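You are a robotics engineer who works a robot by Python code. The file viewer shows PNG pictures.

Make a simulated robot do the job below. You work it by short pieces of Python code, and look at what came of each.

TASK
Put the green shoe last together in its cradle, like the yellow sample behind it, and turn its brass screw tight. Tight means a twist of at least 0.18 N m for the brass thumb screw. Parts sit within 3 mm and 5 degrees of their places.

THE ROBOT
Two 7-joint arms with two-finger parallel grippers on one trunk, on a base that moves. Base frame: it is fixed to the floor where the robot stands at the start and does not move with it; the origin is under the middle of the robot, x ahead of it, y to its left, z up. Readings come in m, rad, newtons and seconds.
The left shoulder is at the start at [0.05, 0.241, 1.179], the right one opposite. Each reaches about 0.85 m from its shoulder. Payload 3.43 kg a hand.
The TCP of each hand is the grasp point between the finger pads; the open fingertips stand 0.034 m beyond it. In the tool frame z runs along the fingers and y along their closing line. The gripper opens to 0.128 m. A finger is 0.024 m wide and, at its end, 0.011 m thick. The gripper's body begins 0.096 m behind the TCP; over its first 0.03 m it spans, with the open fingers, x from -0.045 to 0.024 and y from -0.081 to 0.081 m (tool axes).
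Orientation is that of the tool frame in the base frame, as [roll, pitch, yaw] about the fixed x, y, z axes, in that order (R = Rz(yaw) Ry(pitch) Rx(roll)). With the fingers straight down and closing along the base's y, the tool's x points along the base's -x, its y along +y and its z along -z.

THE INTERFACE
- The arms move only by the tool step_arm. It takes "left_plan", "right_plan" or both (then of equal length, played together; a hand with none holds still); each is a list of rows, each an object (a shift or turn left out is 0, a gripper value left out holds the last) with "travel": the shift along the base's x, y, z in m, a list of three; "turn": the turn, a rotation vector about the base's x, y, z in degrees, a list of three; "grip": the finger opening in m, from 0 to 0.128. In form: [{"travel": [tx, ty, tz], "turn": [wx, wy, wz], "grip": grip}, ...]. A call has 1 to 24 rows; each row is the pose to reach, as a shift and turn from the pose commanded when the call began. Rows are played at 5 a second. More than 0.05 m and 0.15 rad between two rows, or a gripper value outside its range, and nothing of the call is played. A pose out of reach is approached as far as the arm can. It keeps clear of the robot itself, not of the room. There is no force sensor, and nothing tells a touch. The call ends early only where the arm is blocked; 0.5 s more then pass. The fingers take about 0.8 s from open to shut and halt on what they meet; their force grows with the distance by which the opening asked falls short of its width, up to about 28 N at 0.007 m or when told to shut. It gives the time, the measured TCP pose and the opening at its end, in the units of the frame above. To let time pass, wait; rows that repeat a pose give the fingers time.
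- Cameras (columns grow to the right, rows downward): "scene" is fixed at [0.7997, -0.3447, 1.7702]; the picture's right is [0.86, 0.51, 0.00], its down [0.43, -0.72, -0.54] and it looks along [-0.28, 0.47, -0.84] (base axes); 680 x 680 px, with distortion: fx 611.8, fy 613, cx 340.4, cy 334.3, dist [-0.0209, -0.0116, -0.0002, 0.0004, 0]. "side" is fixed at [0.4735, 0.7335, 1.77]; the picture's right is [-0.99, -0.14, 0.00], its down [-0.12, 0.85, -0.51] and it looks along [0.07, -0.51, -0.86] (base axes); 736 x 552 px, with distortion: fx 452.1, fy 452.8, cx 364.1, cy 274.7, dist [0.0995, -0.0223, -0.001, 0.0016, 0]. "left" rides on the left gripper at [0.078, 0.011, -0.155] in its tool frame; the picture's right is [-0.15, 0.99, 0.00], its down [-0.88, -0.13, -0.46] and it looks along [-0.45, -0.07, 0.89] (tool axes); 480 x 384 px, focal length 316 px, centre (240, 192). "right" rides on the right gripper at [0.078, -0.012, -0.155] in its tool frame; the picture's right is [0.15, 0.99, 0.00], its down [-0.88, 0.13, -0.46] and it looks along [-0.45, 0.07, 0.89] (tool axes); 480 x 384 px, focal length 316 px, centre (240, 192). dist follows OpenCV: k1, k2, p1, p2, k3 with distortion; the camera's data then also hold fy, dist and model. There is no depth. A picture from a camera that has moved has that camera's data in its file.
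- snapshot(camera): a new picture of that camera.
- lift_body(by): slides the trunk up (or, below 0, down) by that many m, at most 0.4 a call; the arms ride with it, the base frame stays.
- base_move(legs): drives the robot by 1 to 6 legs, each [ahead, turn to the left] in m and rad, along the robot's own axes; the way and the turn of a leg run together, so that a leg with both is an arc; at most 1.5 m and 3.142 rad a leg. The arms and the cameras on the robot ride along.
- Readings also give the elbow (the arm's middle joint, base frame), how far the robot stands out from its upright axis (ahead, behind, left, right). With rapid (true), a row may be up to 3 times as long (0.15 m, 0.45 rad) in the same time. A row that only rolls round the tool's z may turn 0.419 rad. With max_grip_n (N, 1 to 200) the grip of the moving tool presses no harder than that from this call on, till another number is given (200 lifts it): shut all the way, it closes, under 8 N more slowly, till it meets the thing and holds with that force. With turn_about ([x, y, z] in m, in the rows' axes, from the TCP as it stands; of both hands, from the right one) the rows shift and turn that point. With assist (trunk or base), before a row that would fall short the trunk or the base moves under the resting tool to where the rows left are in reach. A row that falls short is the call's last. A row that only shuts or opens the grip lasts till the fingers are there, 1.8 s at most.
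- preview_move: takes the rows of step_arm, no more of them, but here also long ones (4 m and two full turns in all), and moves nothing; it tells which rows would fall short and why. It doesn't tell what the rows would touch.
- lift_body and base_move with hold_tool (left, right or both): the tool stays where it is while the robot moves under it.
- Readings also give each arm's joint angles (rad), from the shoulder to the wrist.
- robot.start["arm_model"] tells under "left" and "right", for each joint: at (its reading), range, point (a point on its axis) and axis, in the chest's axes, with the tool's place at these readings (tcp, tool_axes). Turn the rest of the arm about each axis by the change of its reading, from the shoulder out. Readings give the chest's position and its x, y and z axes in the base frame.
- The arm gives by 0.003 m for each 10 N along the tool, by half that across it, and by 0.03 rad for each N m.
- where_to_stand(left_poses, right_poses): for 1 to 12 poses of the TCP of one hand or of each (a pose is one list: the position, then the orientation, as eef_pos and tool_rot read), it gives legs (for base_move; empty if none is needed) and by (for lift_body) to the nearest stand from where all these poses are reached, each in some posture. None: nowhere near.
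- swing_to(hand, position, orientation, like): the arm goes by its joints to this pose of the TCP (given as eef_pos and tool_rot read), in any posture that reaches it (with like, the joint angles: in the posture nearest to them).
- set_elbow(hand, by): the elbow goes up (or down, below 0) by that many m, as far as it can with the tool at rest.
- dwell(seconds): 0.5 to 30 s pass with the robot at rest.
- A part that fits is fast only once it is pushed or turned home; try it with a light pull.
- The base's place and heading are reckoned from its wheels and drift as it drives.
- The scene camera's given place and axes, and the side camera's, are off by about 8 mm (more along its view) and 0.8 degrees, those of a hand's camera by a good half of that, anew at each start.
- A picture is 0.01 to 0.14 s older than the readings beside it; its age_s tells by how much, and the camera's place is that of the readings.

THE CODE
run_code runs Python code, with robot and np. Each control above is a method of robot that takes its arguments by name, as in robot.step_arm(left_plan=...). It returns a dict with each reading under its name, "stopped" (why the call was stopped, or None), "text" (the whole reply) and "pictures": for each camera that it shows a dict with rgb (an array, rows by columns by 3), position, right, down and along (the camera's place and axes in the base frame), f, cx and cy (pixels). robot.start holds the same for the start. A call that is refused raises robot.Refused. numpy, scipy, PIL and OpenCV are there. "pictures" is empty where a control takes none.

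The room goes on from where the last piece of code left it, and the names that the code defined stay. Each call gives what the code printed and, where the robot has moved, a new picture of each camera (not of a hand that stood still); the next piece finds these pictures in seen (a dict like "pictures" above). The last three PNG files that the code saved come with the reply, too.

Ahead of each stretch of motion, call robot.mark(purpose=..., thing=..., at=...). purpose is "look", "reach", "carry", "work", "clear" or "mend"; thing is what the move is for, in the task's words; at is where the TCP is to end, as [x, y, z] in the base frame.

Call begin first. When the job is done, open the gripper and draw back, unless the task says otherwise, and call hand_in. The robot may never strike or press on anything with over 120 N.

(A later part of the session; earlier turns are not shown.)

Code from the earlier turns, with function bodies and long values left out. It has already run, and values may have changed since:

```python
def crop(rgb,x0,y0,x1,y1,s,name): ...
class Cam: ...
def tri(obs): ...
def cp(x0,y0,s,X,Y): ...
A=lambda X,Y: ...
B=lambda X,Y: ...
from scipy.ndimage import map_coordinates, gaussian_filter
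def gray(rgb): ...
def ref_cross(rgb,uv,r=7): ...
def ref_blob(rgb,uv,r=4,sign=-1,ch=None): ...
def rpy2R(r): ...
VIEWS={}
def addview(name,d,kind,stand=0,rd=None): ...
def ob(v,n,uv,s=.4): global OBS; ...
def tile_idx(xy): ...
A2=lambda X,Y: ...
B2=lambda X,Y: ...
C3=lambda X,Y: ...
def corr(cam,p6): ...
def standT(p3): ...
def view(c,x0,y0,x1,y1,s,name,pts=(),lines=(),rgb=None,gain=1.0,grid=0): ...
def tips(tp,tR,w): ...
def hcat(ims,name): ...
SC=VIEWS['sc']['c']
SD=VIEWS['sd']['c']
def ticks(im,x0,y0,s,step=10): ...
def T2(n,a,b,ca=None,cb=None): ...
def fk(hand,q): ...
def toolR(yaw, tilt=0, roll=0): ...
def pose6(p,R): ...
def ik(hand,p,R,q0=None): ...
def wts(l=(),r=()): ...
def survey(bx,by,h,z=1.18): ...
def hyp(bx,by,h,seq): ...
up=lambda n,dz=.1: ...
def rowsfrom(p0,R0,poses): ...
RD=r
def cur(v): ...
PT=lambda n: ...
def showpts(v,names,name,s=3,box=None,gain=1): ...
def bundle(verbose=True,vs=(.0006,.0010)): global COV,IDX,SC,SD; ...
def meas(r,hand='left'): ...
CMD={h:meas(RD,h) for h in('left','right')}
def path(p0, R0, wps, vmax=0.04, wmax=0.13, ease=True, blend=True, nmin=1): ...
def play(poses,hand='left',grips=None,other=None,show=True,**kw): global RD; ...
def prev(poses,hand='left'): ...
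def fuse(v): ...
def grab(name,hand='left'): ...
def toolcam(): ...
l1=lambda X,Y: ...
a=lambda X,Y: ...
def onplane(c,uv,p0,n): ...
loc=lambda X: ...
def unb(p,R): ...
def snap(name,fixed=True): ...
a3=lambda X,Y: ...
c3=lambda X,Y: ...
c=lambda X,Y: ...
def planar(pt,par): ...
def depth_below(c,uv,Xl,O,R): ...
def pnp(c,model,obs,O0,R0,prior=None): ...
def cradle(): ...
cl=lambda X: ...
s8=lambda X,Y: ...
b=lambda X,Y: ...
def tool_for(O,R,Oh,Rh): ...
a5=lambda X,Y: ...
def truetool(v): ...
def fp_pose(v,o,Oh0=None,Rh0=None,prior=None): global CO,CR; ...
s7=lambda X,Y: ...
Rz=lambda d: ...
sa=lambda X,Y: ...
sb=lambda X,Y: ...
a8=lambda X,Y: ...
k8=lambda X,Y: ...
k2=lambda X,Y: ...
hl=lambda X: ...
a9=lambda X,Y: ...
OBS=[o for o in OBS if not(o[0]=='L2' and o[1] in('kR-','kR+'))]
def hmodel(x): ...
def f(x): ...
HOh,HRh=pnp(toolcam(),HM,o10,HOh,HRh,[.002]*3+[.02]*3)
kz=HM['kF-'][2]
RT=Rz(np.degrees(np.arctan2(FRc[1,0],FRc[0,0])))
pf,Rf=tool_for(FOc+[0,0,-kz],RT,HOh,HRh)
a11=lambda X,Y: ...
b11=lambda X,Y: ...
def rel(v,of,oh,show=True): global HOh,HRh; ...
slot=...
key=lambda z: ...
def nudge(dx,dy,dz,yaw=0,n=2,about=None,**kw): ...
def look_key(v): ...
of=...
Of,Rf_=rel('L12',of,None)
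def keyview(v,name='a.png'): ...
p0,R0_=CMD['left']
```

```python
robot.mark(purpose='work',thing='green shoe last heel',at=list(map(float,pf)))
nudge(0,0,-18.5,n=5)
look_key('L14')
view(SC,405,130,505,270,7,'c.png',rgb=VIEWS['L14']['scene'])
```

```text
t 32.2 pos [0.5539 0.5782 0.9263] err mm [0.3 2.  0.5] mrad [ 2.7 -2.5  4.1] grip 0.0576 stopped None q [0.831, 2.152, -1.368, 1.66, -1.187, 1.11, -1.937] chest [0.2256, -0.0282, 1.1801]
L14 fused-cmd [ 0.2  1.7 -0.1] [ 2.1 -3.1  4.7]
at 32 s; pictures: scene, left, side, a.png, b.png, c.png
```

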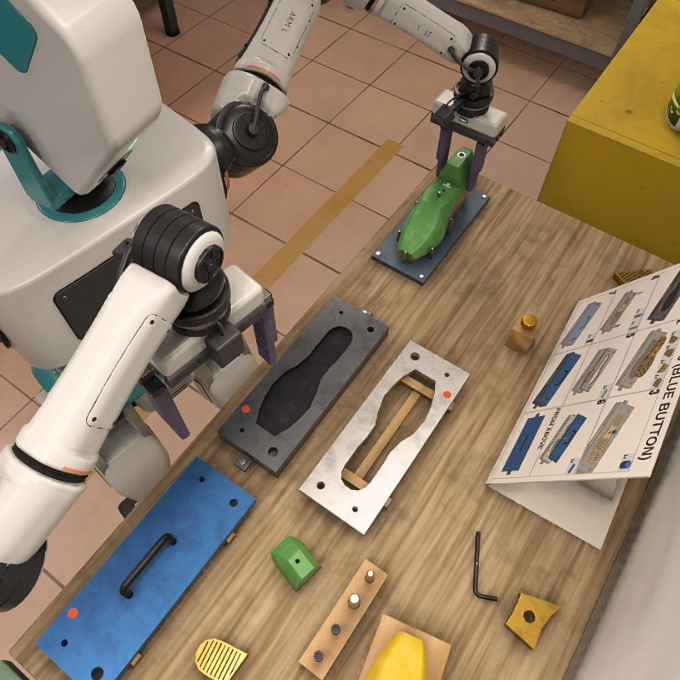

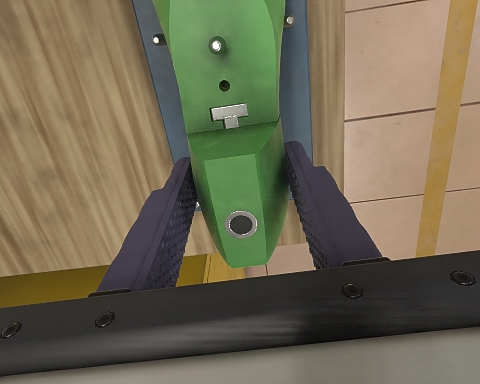

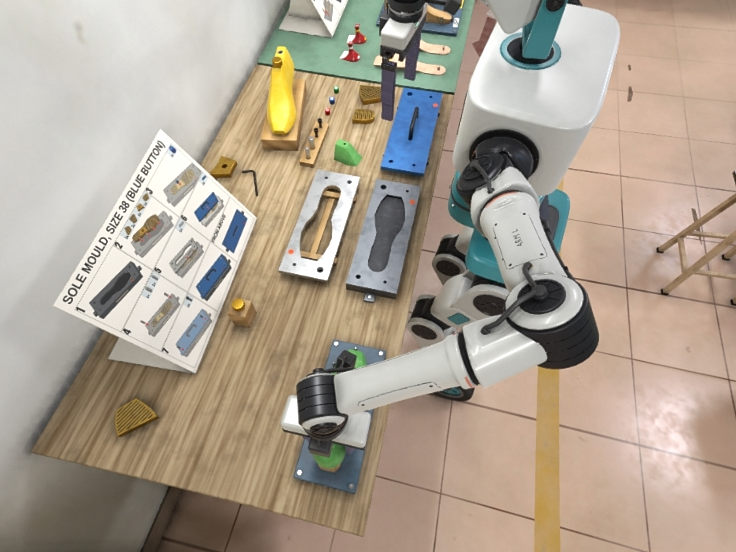

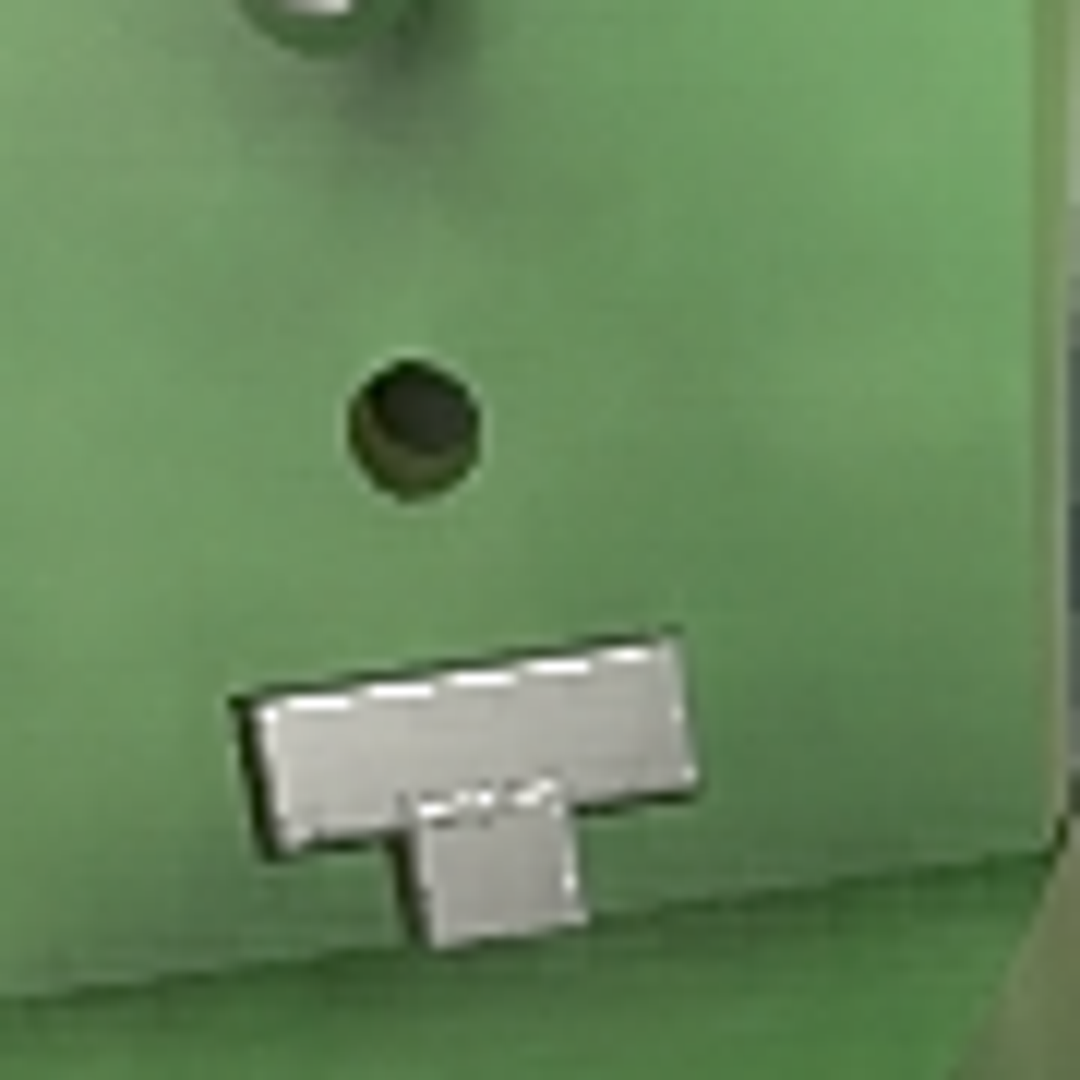

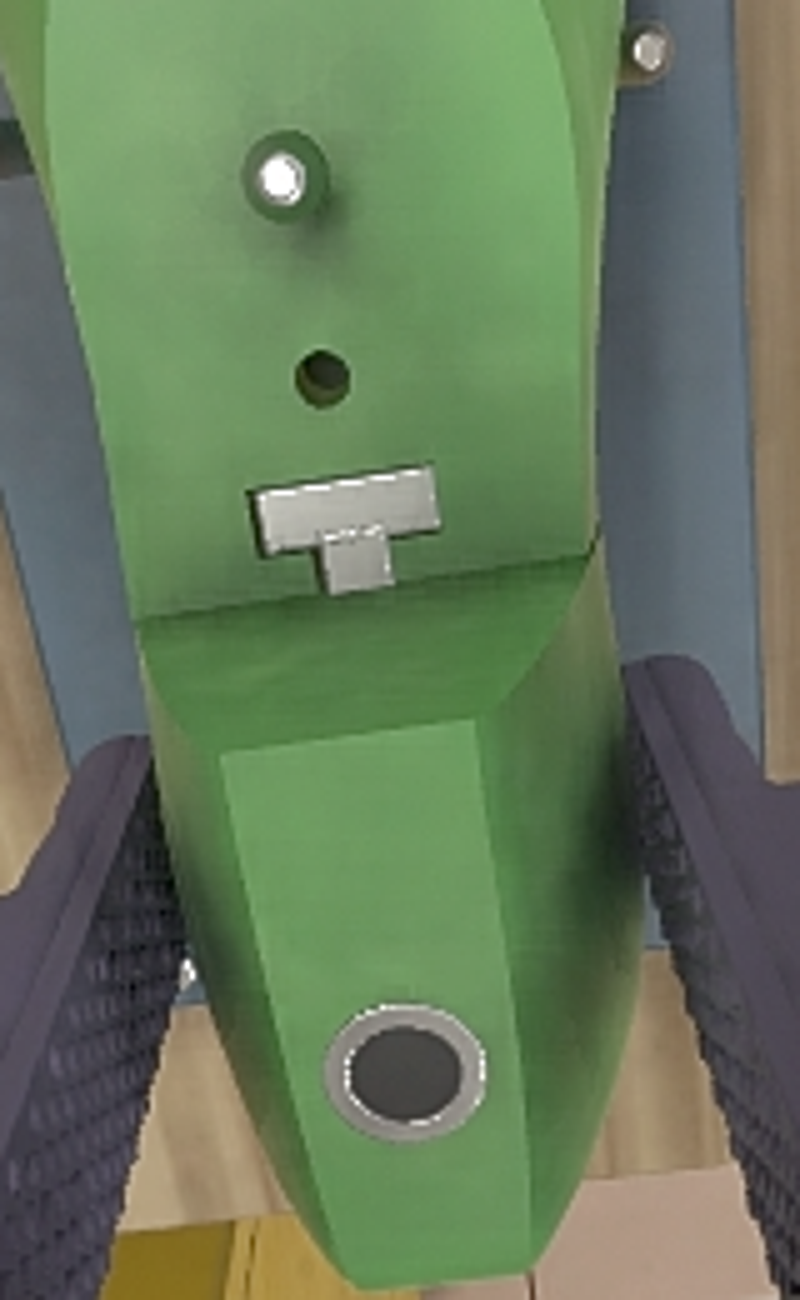

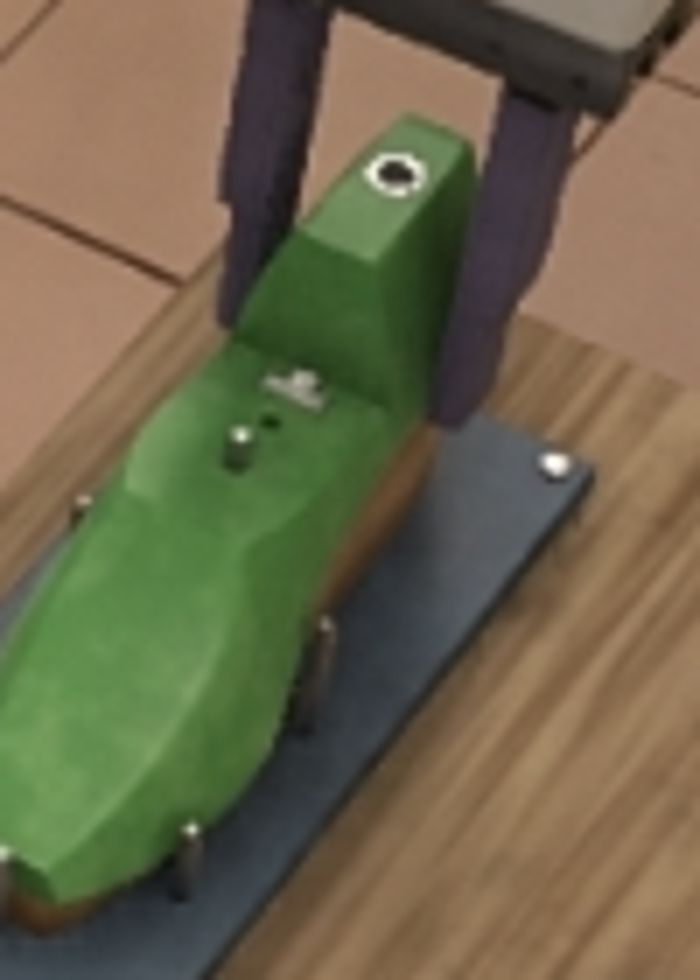

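```python
of={'dowel':a11(281,178),'fp_hole':b11(415,429),'slF-':b11(228,695),'slF+':b11(680,628),'fb-':a11(137,621),'fb+':a11(586,555)}
Of,Rf_=rel('L14',of,None)
nudge(0,.3,-3,n=2)
look_key('L15')
view(SC,405,130,505,270,7,'c.png',rgb=VIEWS['L15']['scene'])
```

```text
pnp rms px 0.46127275641436905 sd [0.1 0.1 0.4 4.5 4.8 2.9]
heel in hand [ 0.0306 -0.0002 -0.0267] [-0.6628  0.0012  0.2963]
forepart in cradle [[-0.0457 -0.0014  0.9083]] [-0.5161 -0.146   0.5031]
heel rel. forepart: top [-0.95 -0.61 44.07] key root top [-1.   -0.21 -1.68] key root bottom [ -1.02  -0.03 -22.68] rot [ 0.4996  0.0588 -0.1511]
t 32.6 pos [0.5539 0.5782 0.926 ] err mm [-0.   2.   3.2] mrad [ 2.8 -0.5  4.1] grip 0.0576 stopped None q [0.829, 2.149, -1.37, 1.655, -1.187, 1.112, -1.937] chest [0.2251, -0.0284, 1.1786]
L15 fused-cmd [-0.1  1.7  2.6] [ 2.3 -1.5  4.6]
at 33 s; pictures: scene, side, a.png, b.png, c.png
```

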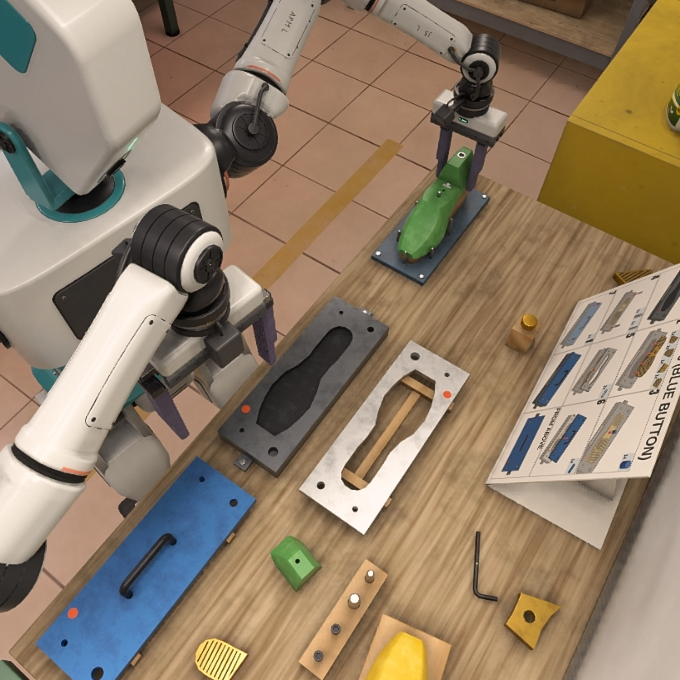

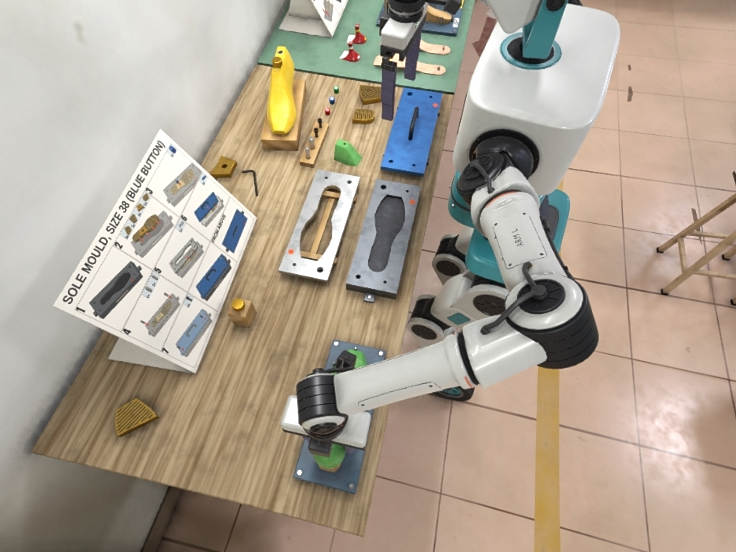

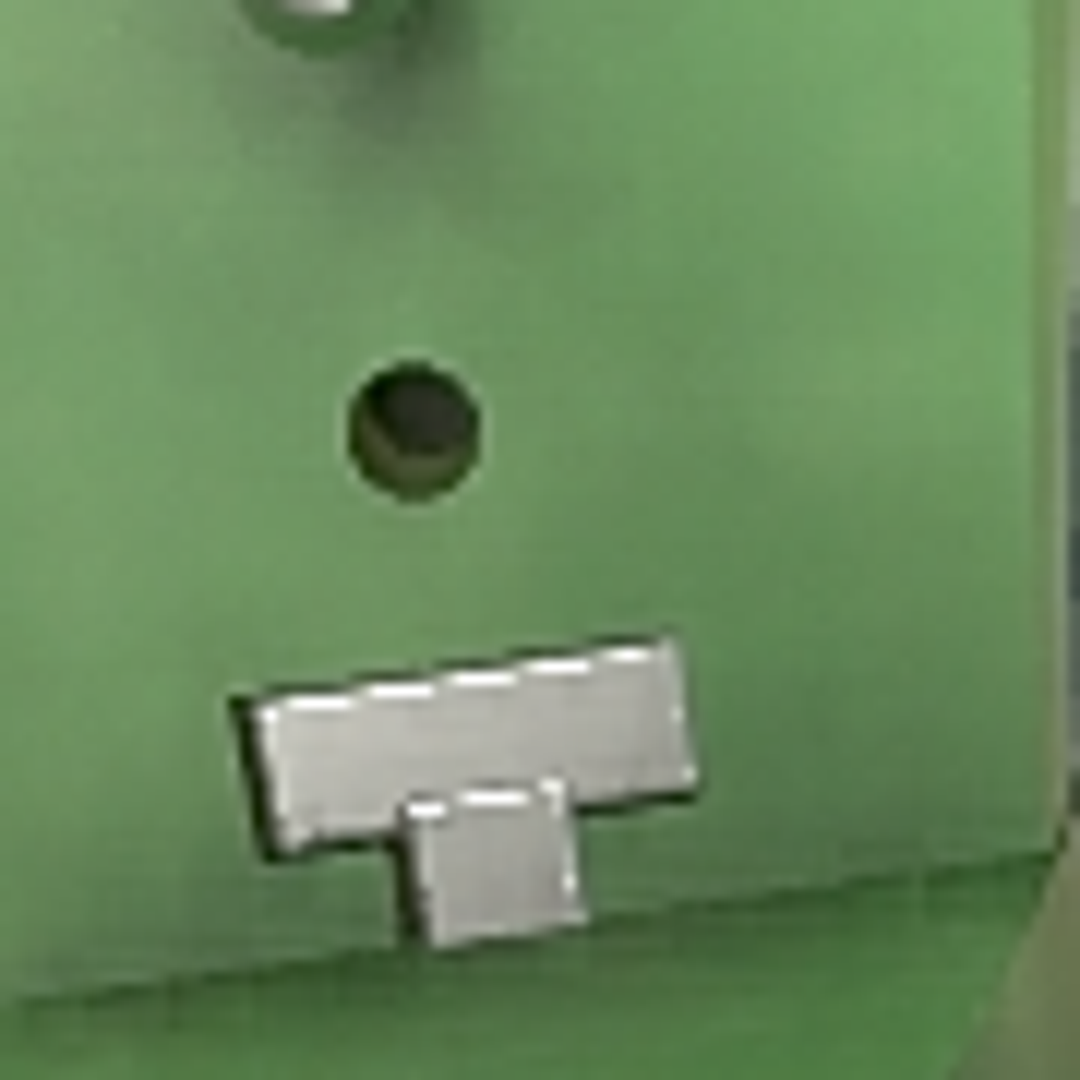

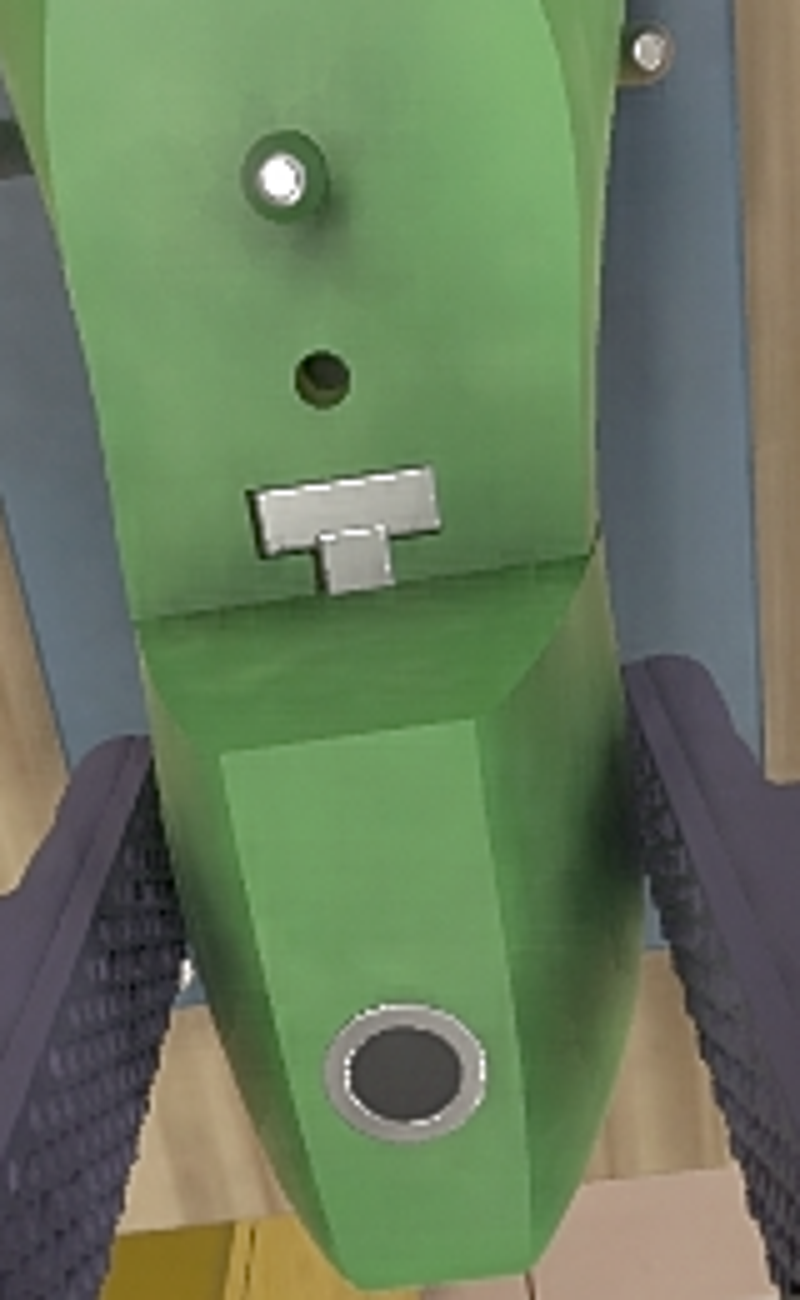

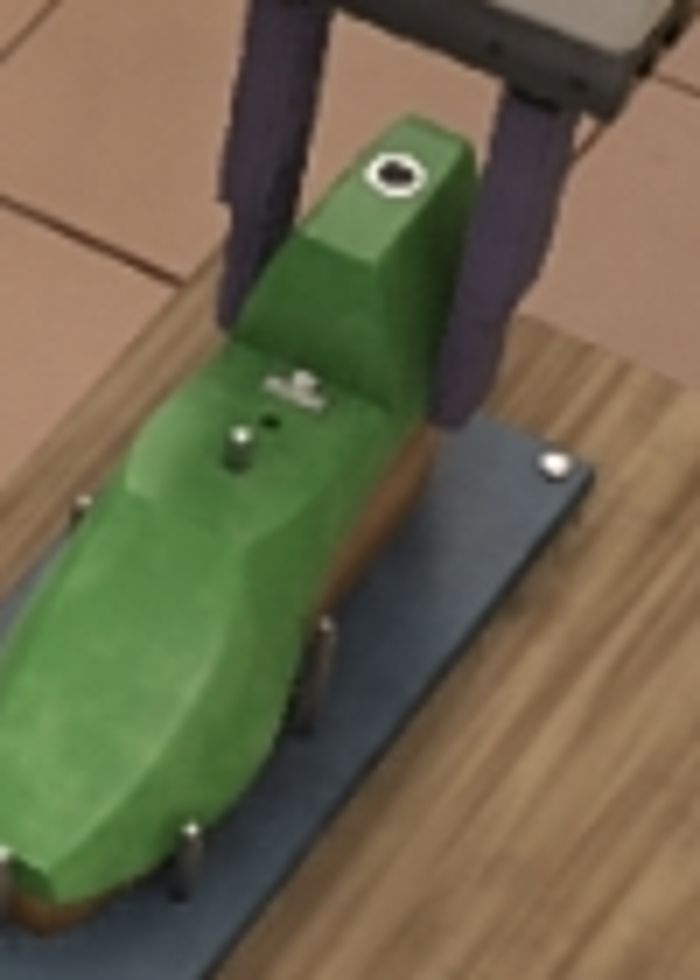

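```python
ca=lambda X,Y:cp(250,515,10,X,Y); cb=lambda X,Y:cp(320,125,14,X,Y)
for n,(u1,u2) in {'ctB-':((640,522),(220,272)),'ctB+':((517,640),(275,195)),'ctF-':((500,346),(358,318)),'ctF+':((381,453),(412,243))}.items():
    ob('sc',n,ca(*u1),.35); ob('sd',n,cb(*u2),.6)
    print(n,tri([(SC,ca(*u1)),(SD,cb(*u2))])[0])
bb=SC.onz([ca(720,520),ca(460,772)],.8202); bf=SC.onz([ca(395,203),ca(205,378)],.8202); print(bb,bf,PT('cone_hole'))
e=bb[1]-bb[0]; cyaw=np.degrees(np.arctan2(e[1],e[0]))-90; print('yaw',cyaw%360)
hh=PT('cone_hole'); print('yaw2',np.degrees(np.arctan2(*(hh-bb.mean(0))[[1,0]])),np.linalg.norm((hh-bb.mean(0))[:2]))
cyaw=162.5
KR=Rz(cyaw); KO=np.r_[(hh-KR[:,0]*.02235)[:2],.8202]
Rg=toolR(cyaw); pg=KO+KR@np.array([.025,0,.059]); ph=pg+[0,0,.07]; print(pg)
p0,R0_=CMD['left']
wps=[(p0+[0,0,.07],R0_),(p0+[.01,-.03,.115],R0_),(np.array([.62,.35,1.05]),toolR(-125)),(np.array([.655,-.1,1.02]),toolR(-185)),(ph+[0,.02,.03],toolR(cyaw+3)),(ph,Rg)]
ps=path(p0,R0_,wps,vmax=.043,wmax=.13); print(len(ps))
pr0,Rr0=CMD['right']; pr1=np.array([.40,-.44,1.15])
po=path(pr0,Rr0,[(pr1,Rr0)],nmin=12); po=po+[po[-1]]*(len(ps)-len(po))
def prev2(ps,po):
    k=max(1,int(np.ceil(len(ps)/24))); a_=ps[::-1][::k][::-1]; b_=po[::-1][::k][::-1]
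    t=robot.preview_move(left_plan=rowsfrom(*CMD['left'],a_),right_plan=rowsfrom(*CMD['right'],b_))['text']; print(t); return 'every row' in t
prev2(ps+[(pg,Rg)],po+[po[-1]])
```

```text
ctB- [ 0.686  -0.1995  0.8638]
ctB+ [ 0.679  -0.2216  0.8638]
ctF- [ 0.6566 -0.189   0.8657]
ctF+ [ 0.6495 -0.2101  0.8661]
[[ 0.6904 -0.1863  0.8202]
 [ 0.6755 -0.2352  0.8202]] [[ 0.6242 -0.1711  0.8202]
 [ 0.6133 -0.207   0.8202]] [ 0.6616 -0.2043  0.8648]
yaw 163.0709756886119
yaw2 163.11452147047362 0.022292188505684395
[ 0.6591 -0.2035  0.8792]
23
every row is in reach
at 33 s; pictures: scene, side
```

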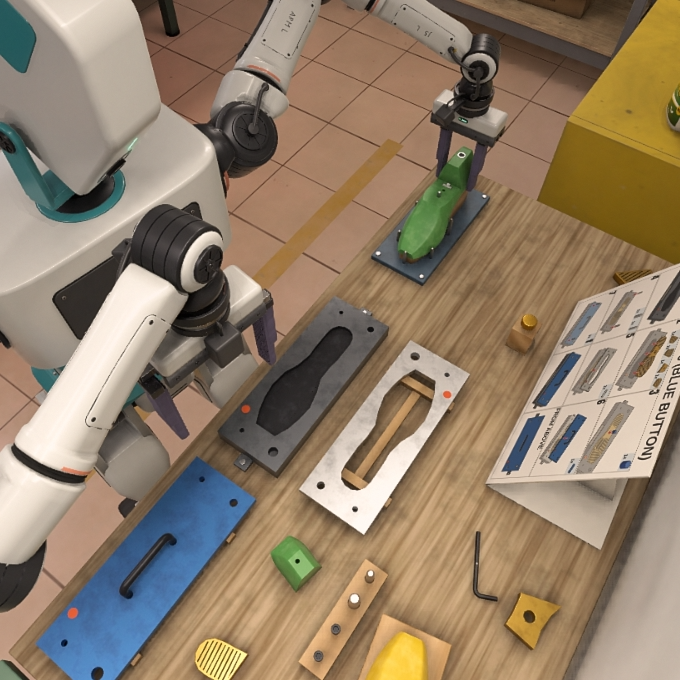

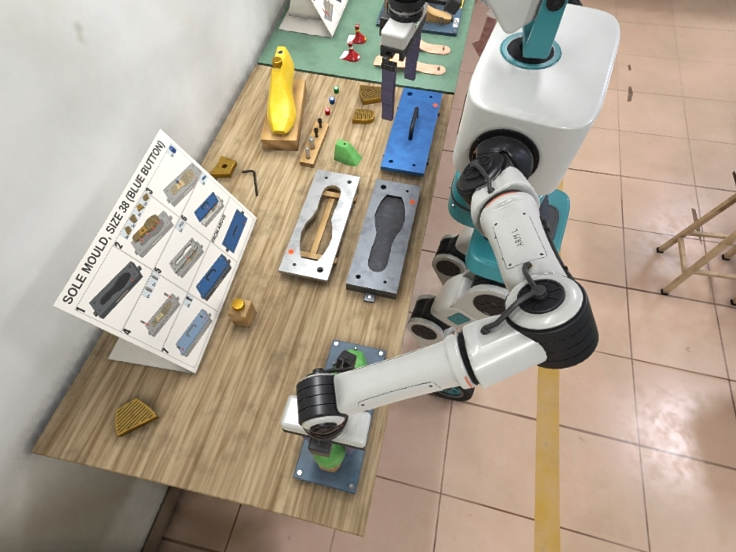

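```python
cyaw=163.0; KR=Rz(cyaw); KO=np.r_[(hh-KR[:,0]*.02235)[:2],.8202]
Rg=toolR(cyaw); pg=KO+KR@np.array([.025,0,.059]); ph=pg+[0,0,.07]
robot.mark(purpose='clear',thing='green shoe last heel',at=list(map(float,p0+[0,0,.07])))
play([(p0+[0,0,.002],R0_)],grips=[.078]); play([CMD['left']],grips=[.078],show=False) if RD['left_gripper_width']<.07 else None
wps[-1]=(ph,Rg)
ps=path(*CMD['left'],wps,vmax=.043,wmax=.13)
po=path(pr0,Rr0,[(pr1,Rr0)],nmin=12); po=po+[po[-1]]*(len(ps)-len(po))
robot.mark(purpose='reach',thing='green shoe last instep block',at=list(map(float,pg)))
play(ps,other=po,grips=[.078]*len(ps))
snap('L16')
view(cur('L16'),170,30,310,200,7,'a.png',gain=1.2)
hcat([view(SC,385,130,495,290,7,None,rgb=VIEWS['L16']['scene']),view(SD,300,340,385,480,7,None,rgb=VIEWS['L16']['side'])],'b.png')
```

```text
t 33.5 pos [0.5535 0.5761 0.9246] err mm [-0.4 -0.1 -0.2] mrad [ 2.8 -0.5  4.1] grip 0.0773 stopped None q [0.827, 2.15, -1.37, 1.662, -1.189, 1.107, -1.934] chest [0.2252, -0.0283, 1.1785]
t 39.8 pos [ 0.6607 -0.2033  0.9499] err mm [1.6 0.2 0.7] mrad [ 3.1 -2.   0.1] grip 0.0773 stopped None q [1.552, -0.009, -1.515, 1.271, -1.607, 1.62, -1.908] chest [0.2251, -0.0282, 1.1785]
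L16 fused-cmd [2.6 0.1 1.3] [ 2.9 -1.8  0.2]
at 40 s; pictures: scene, right, left, side, a.png, b.png
```

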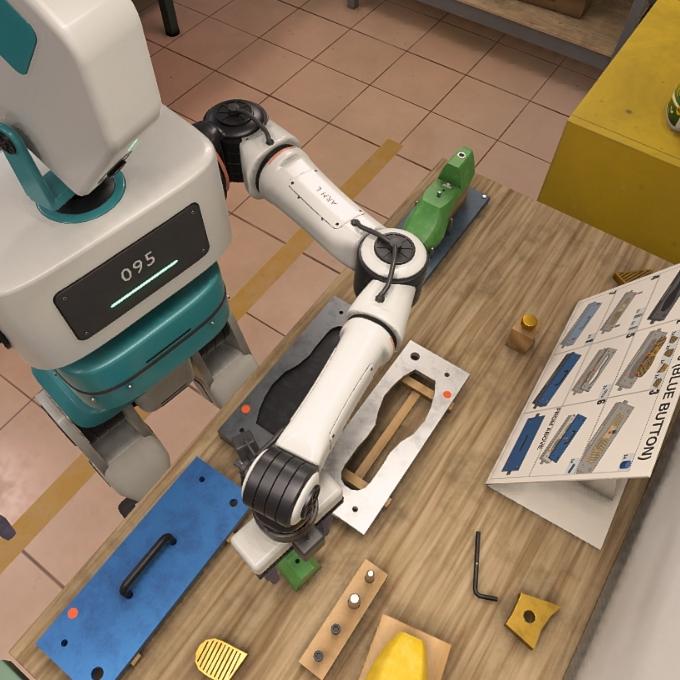

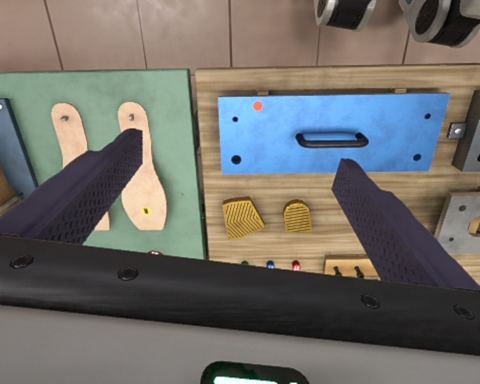

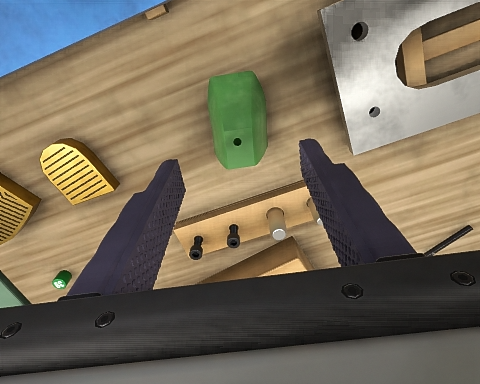

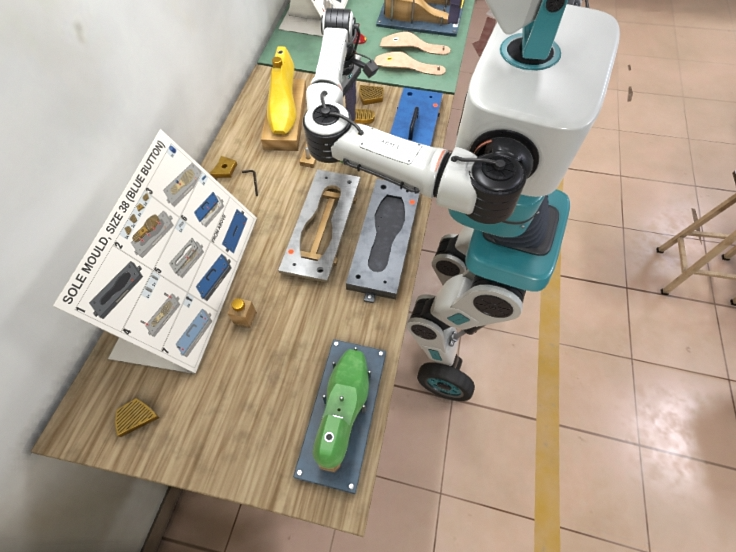

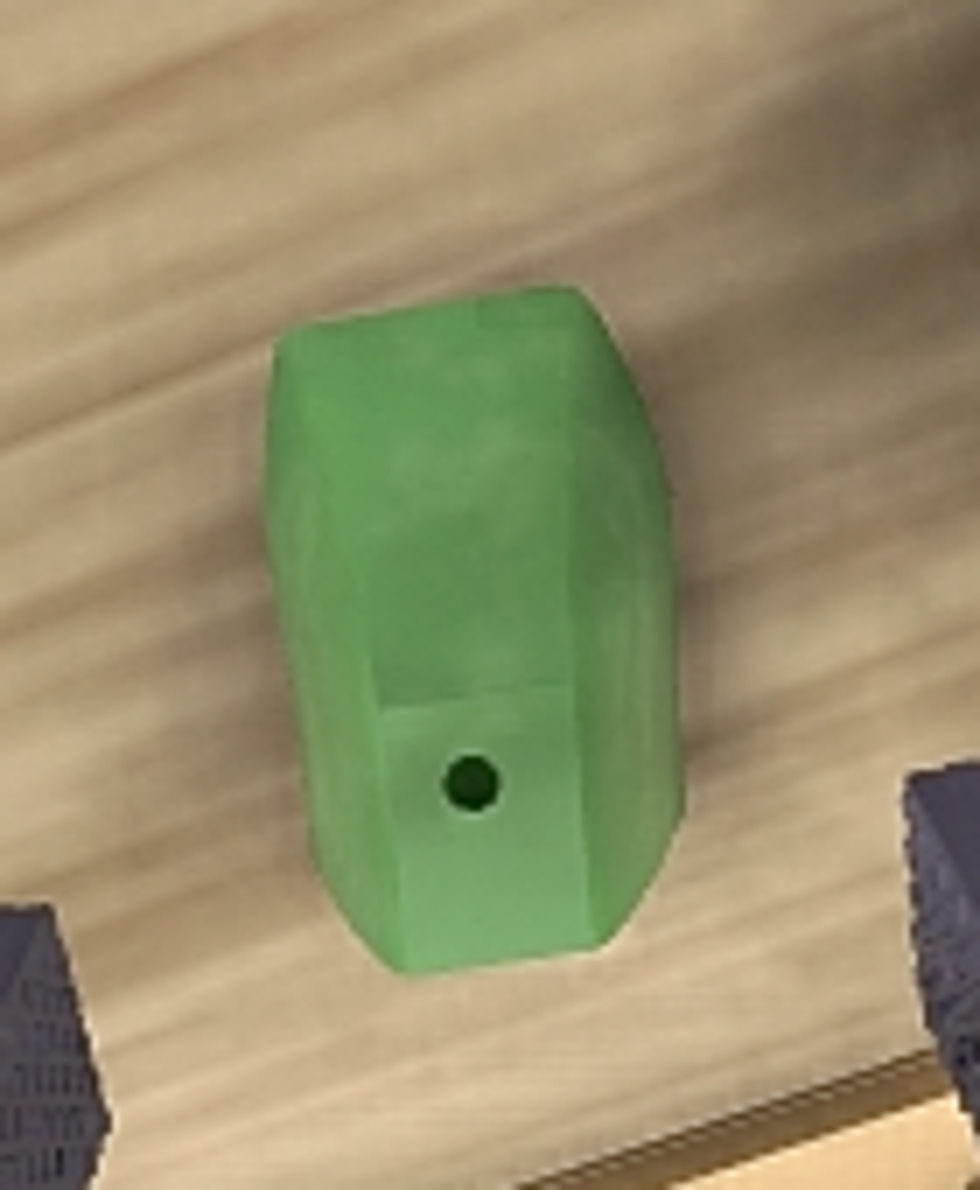

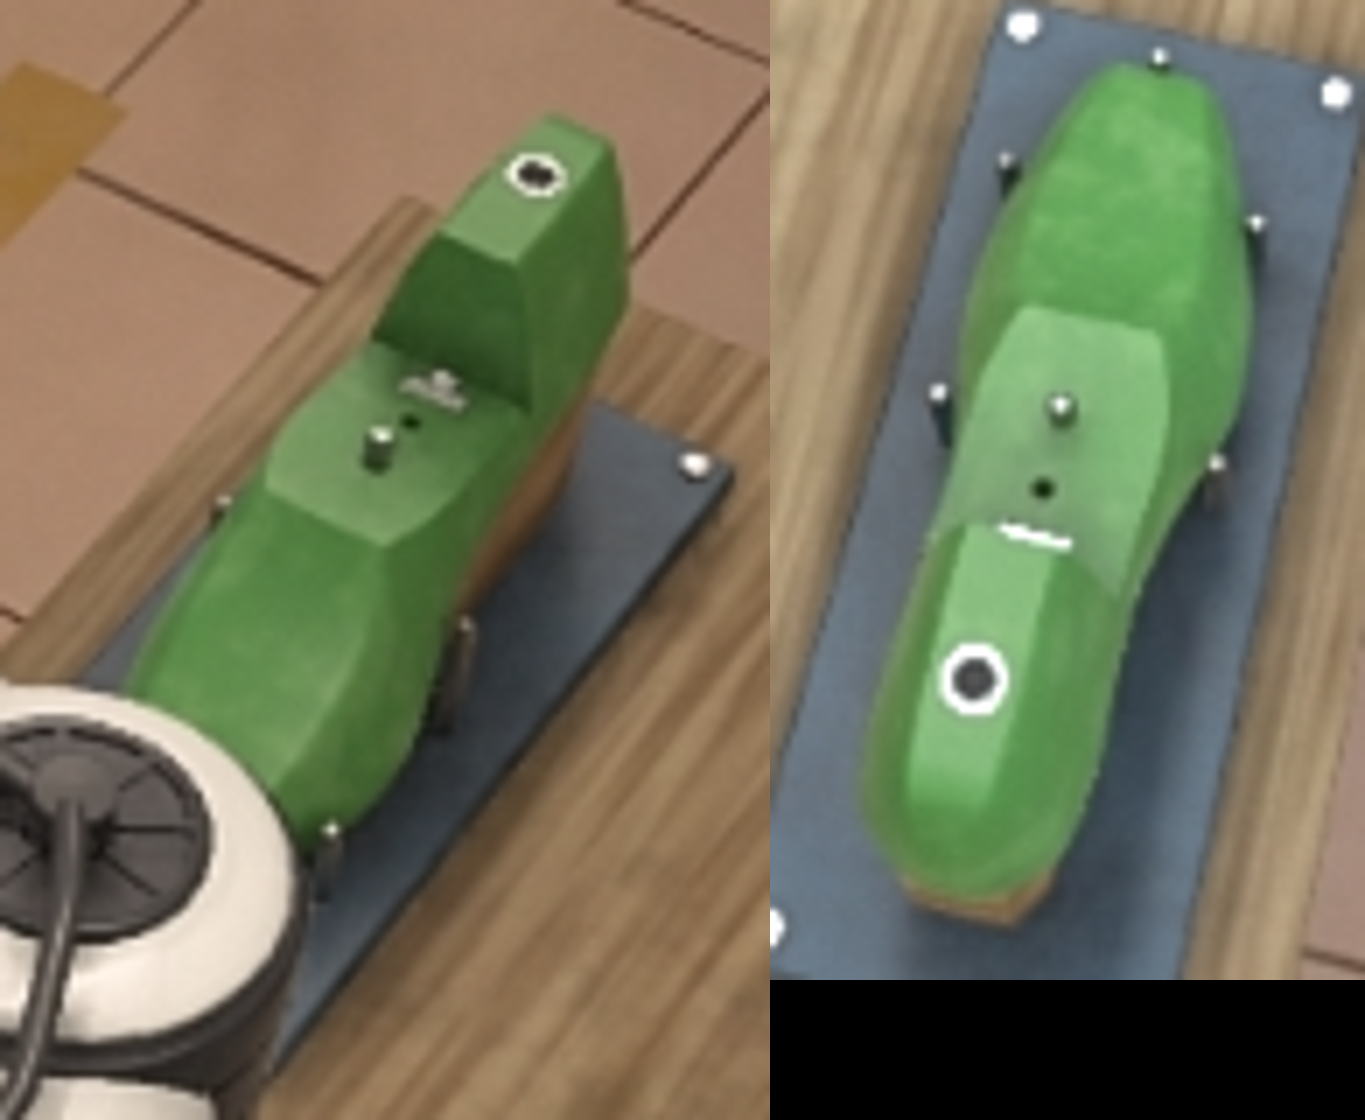

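```python
a16=lambda X,Y:cp(170,30,7,X,Y); c16=cur('L16')
ob('L16','cone_hole',ref_blob(c16.rgb,a16(471,783),7),.2)
ob('L16','ctF+',a16(381,710),.4); ob('L16','ctF-',a16(574,683),.4); ob('L16','ctB+',a16(403,977),.5); ob('L16','ctB-',a16(590,950),.5)
ob('L16','w4',ref_blob(c16.rgb,(374.5,111.5),9),.4); ob('L16','w3',ref_blob(c16.rgb,(359.5,32),13),.5)
print(c16.proj([PT('w4'),PT('w3')]),[o[2] for o in OBS if o[0]=='L16' and o[1] in('w4','w3')])
for n,(u1,u2) in {'cbB-':((720,520),(686,815)),'cbB+':((460,772),(312,860))}.items(): ob('sc',n,ca(*u1),.5); ob('L16',n,a16(*u2),.6)
pts=bundle()
kl=lambda X:(np.atleast_2d(X)-KO)@KR
for n in['cone_hole','ctF+','ctF-','ctB+','ctB-','cbB+','cbB-']: print(n,np.round(kl(PT(n))[0]*1e3,2))
c16=cur('L16')
print('bottom outline',np.round(kl(c16.onz([a16(*p) for p in[(290,327),(565,285),(275,345),(585,292),(264,460),(640,400),(672,520),(275,570),(686,815),(312,860)]],.8202))*1e3,1))
```

```text
[[375.3441 112.1149]
 [361.1527  31.0048]] [array([373.9973, 111.3802]), array([358.1277,  31.0553])]
scene [1.8 8.1 0.8] [-0.44  1.04  0.65] +- [1.5 1.  1.4] [0.02 0.06 0.08]
side [ 1.2  3.4 11.9] [-0.01 -0.26 -0.06] +- [1.3 1.2 1.2] [0.05 0.06 0.08]
left [ 0.6 -0.4 -2.8] [-0.25 -0.12  0.52] +- [0.3 0.4 0.7] [0.07 0.06 0.07]
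right [ 2.2  2.7 -3.9] [-0.43 -0.36 -0.11] +- [0.9 1.  1. ] [0.09 0.07 0.08]
stand [-0.0024  0.0015  0.0015] cost 71.05137310495041 262
   L0 [ 0.3 -0.4  0.   0.2  0.2  0.7]
   R0 [-0.3  0.3 -0.2 -0.5 -0.2 -0.6]
   L1 [-0.   0.1  0.  -0.1 -0.1 -0.2]
   R1 [ 0.4 -0.2  0.1  0.3  0.1  0.6]
   L2 [-0.3  0.   0.1  0.2  0.2 -0.6]
   L3 [-0.1 -0.3  0.6 -0.2 -0.4  0.2]
   L5 [-0.3 -0.2  0.3  0.2 -0.1 -0.2]
   L6 [ 0.2 -0.  -0.4 -0.1 -0.   0.3]
   L7 [-0.5  0.2 -0.2 -0.3 -0.1 -0.2]
   L8 [-0.1 -0.1 -0.3  0.2  0.1  0.1]
   L9 [ 0.5  0.2  0.  -0.1  0.  -0.2]
   L11 [-0.2 -0.3 -0.6  0.4 -0.2  0.2]
   L16 [ 0.4  0.1 -0.2  0.   0.3  0.2]
cone_hole [22.74  0.6  44.47]
ctF+ [32.78  9.38 44.56]
ctF- [ 32.36 -12.56  44.39]
ctB+ [ 0.59 12.36 44.9 ]
ctB- [  0.53 -10.39  45.04]
cbB+ [ 0.59 26.38 -0.65]
cbB- [  0.01 -24.87   2.17]
bottom outline [[ 69.4  15.7   0. ]
 [ 68.9 -18.4   0. ]
 [ 67.6  18.    0. ]
 [ 67.7 -20.7   0. ]
 [ 54.3  22.1   0. ]
 [ 54.1 -25.7   0. ]
 [ 38.8 -27.9   0. ]
 [ 40.5  23.5   0. ]
 [ -0.8 -25.1   0. ]
 [  0.9  26.4   0. ]]
at 40 s; pictures: none, as the robot has not moved
```

```python
KO=KO+KR@np.array([.00035,.00075,0]); KR=Rz(162.5)
BIAS=[np.array([.002,.0001,.0008]),np.array([.003,-.002,0])]
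Rg=toolR(158.7); pg=KO+KR@np.array([.024,-.0015,.055]); print(pg)
ps=path(*CMD['left'],[unb(pg+[0,0,.03],Rg),unb(pg,Rg)],vmax=.02)
if prev(ps):
    robot.mark(purpose='reach',thing='green shoe last instep block',at=list(map(float,pg)))
    play(ps,grips=[.06]*len(ps))
    snap('L17')
    play([CMD['left']],grips=[0.0],max_grip_n=16)
    snap('L18')
    hcat([view(cur('L17'),180,60,300,220,6,None,gain=1.2),view(cur('L18'),180,60,300,220,6,None,gain=1.2)],'a.png')
```

```text
[ 0.66   -0.2028  0.8752]
every row is in reach
t 41.2 pos [ 0.6581 -0.2041  0.8752] err mm [ 0.1 -1.2  0.8] mrad [0.5 4.3 3.2] grip 0.0593 stopped None q [1.431, -0.01, -1.602, 1.251, -1.689, 1.497, -1.99] chest [0.2252, -0.0282, 1.1785]
L17 fused-cmd [ 0.9 -1.3  0.1] [0.5 3.6 2.9]
t 43.0 pos [ 0.658  -0.2041  0.8751] err mm [-0.  -1.2  0.7] mrad [0.5 4.3 3.2] grip 0.0391 stopped None q [1.431, -0.01, -1.602, 1.253, -1.689, 1.496, -1.99] chest [0.2252, -0.0282, 1.1785]
L18 fused-cmd [ 0.8 -1.3 -0. ] [0.3 3.5 2.8]
at 43 s; pictures: scene, left, side, a.png
```

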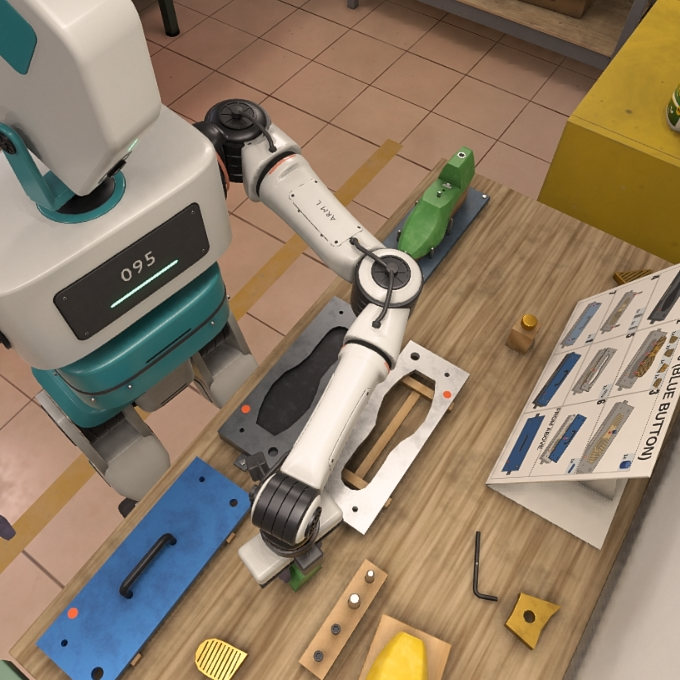

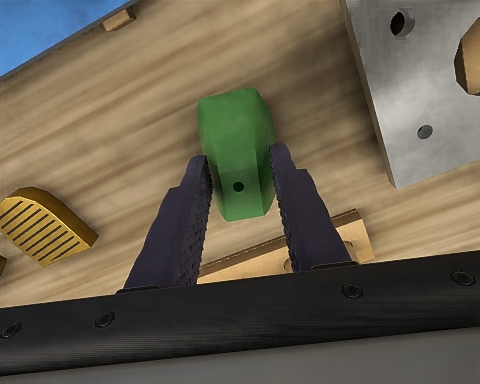

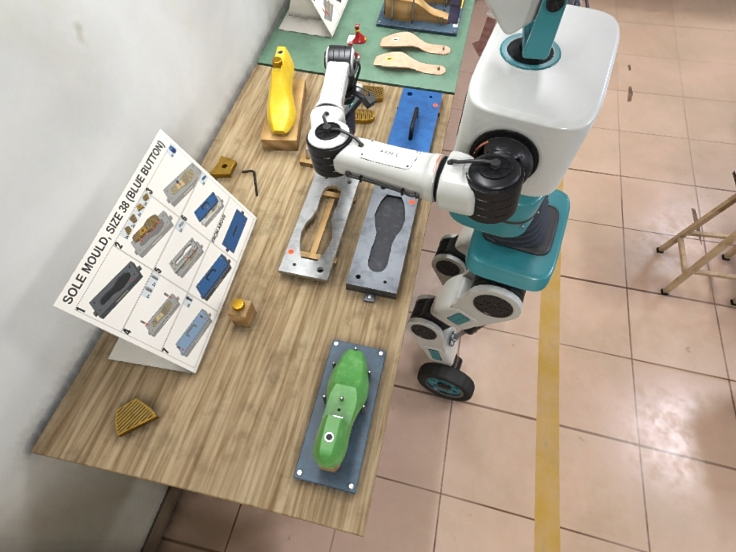

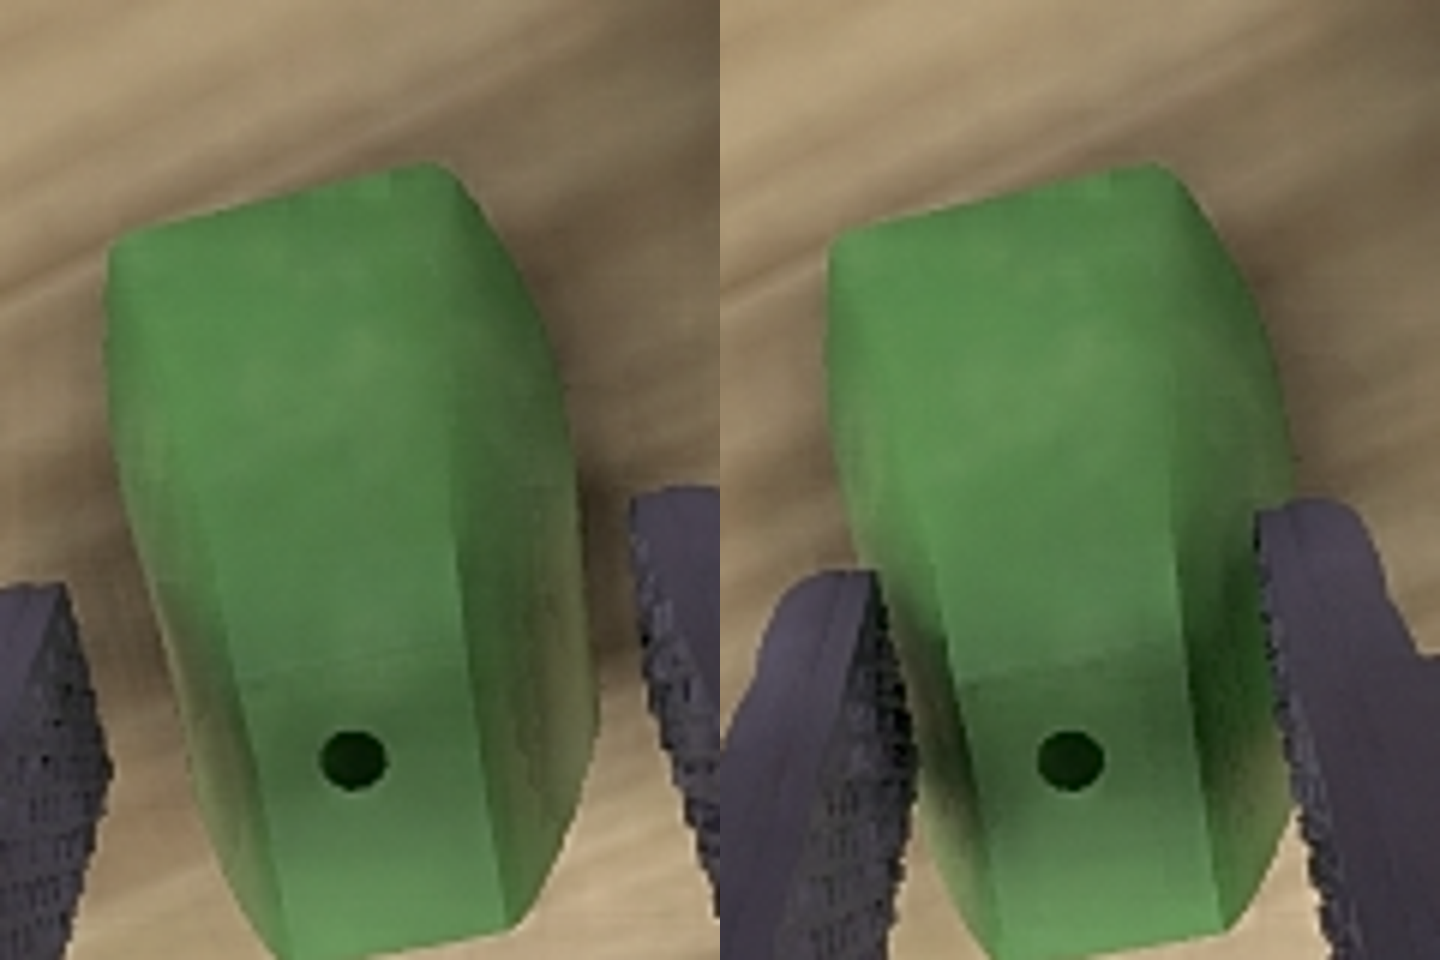

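```python
a17=lambda X,Y:cp(180,60,6,X,Y); c17=cur('L17')
ob('L17','cone_hole',ref_blob(c17.rgb,a17(353,761),9),.2)
ob('L17','ctF+',a17(239,686),.5); ob('L17','ctF-',a17(469,644),.5); ob('L17','ctB-',a17(508,930),.4)
pts=bundle(False); c17=cur('L17'); c16=cur('L16')
def edgepts(rgb,a_,b_,n=15,w=3,ch=(-1,2,-1)):
    g=rgb.astype(float)@np.array(ch,float); a_=np.array(a_);b_=np.array(b_); t=(b_-a_)/np.linalg.norm(b_-a_); nn=np.array([-t[1],t[0]]); out=[]
    for s in np.linspace(0,1,n):
        c=a_+s*(b_-a_); k=np.arange(-w,w+.01,.25); pr=np.mean([map_coordinates(g,[c[1]+k*nn[1]+j*t[1],c[0]+k*nn[0]+j*t[0]],order=1) for j in(-1,0,1)],0)
        d=np.abs(np.gradient(pr)); d=np.clip(d-.4*d.max(),0,None); out.append(c+nn*(d*k).sum()/d.sum())
    return np.array(out)
def lineang(X): 
    d=np.linalg.svd(X[:,:2]-X[:,:2].mean(0))[2][0]; return np.degrees(np.arctan2(d[1],d[0]))%180
hz=PT('cone_hole')[2]; print(PT('cone_hole'))
for c_,f_,E1,E2 in((c17,a17,((140,234),(410,166)),((310,965),(495,931))),(c16,a16,((305,324),(545,288)),((420,974),(580,951)))):
    X=c_.onz(edgepts(c_.rgb,f_(*E1[0]),f_(*E1[1])),hz-.0446); Y=c_.onz(edgepts(c_.rgb,f_(*E2[0]),f_(*E2[1])),hz)
    print('front',lineang(X)+90,kl(X)[:,0].mean(),'back',lineang(Y)+90,kl(Y)[:,0].mean(),'hole',kl(c_.onz([o[2] for o in OBS if o[1]=='cone_hole' and o[0]==('L17' if c_ is c17 else 'L16')],hz)))
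view(cur('L18'),190,75,290,230,8,'a.png',gain=1.3)
```

```text
[ 0.6607 -0.2052  0.8648]
front 162.71364835854808 0.06922010554537276 back 162.60962629613687 6.549736800853096e-06 hole [[0.0226 0.0006 0.0446]]
front 162.5200369470415 0.06914896994091474 back 162.74173150975685 4.8062505652356597e-05 hole [[0.0226 0.0005 0.0446]]
at 43 s; pictures: a.png
```

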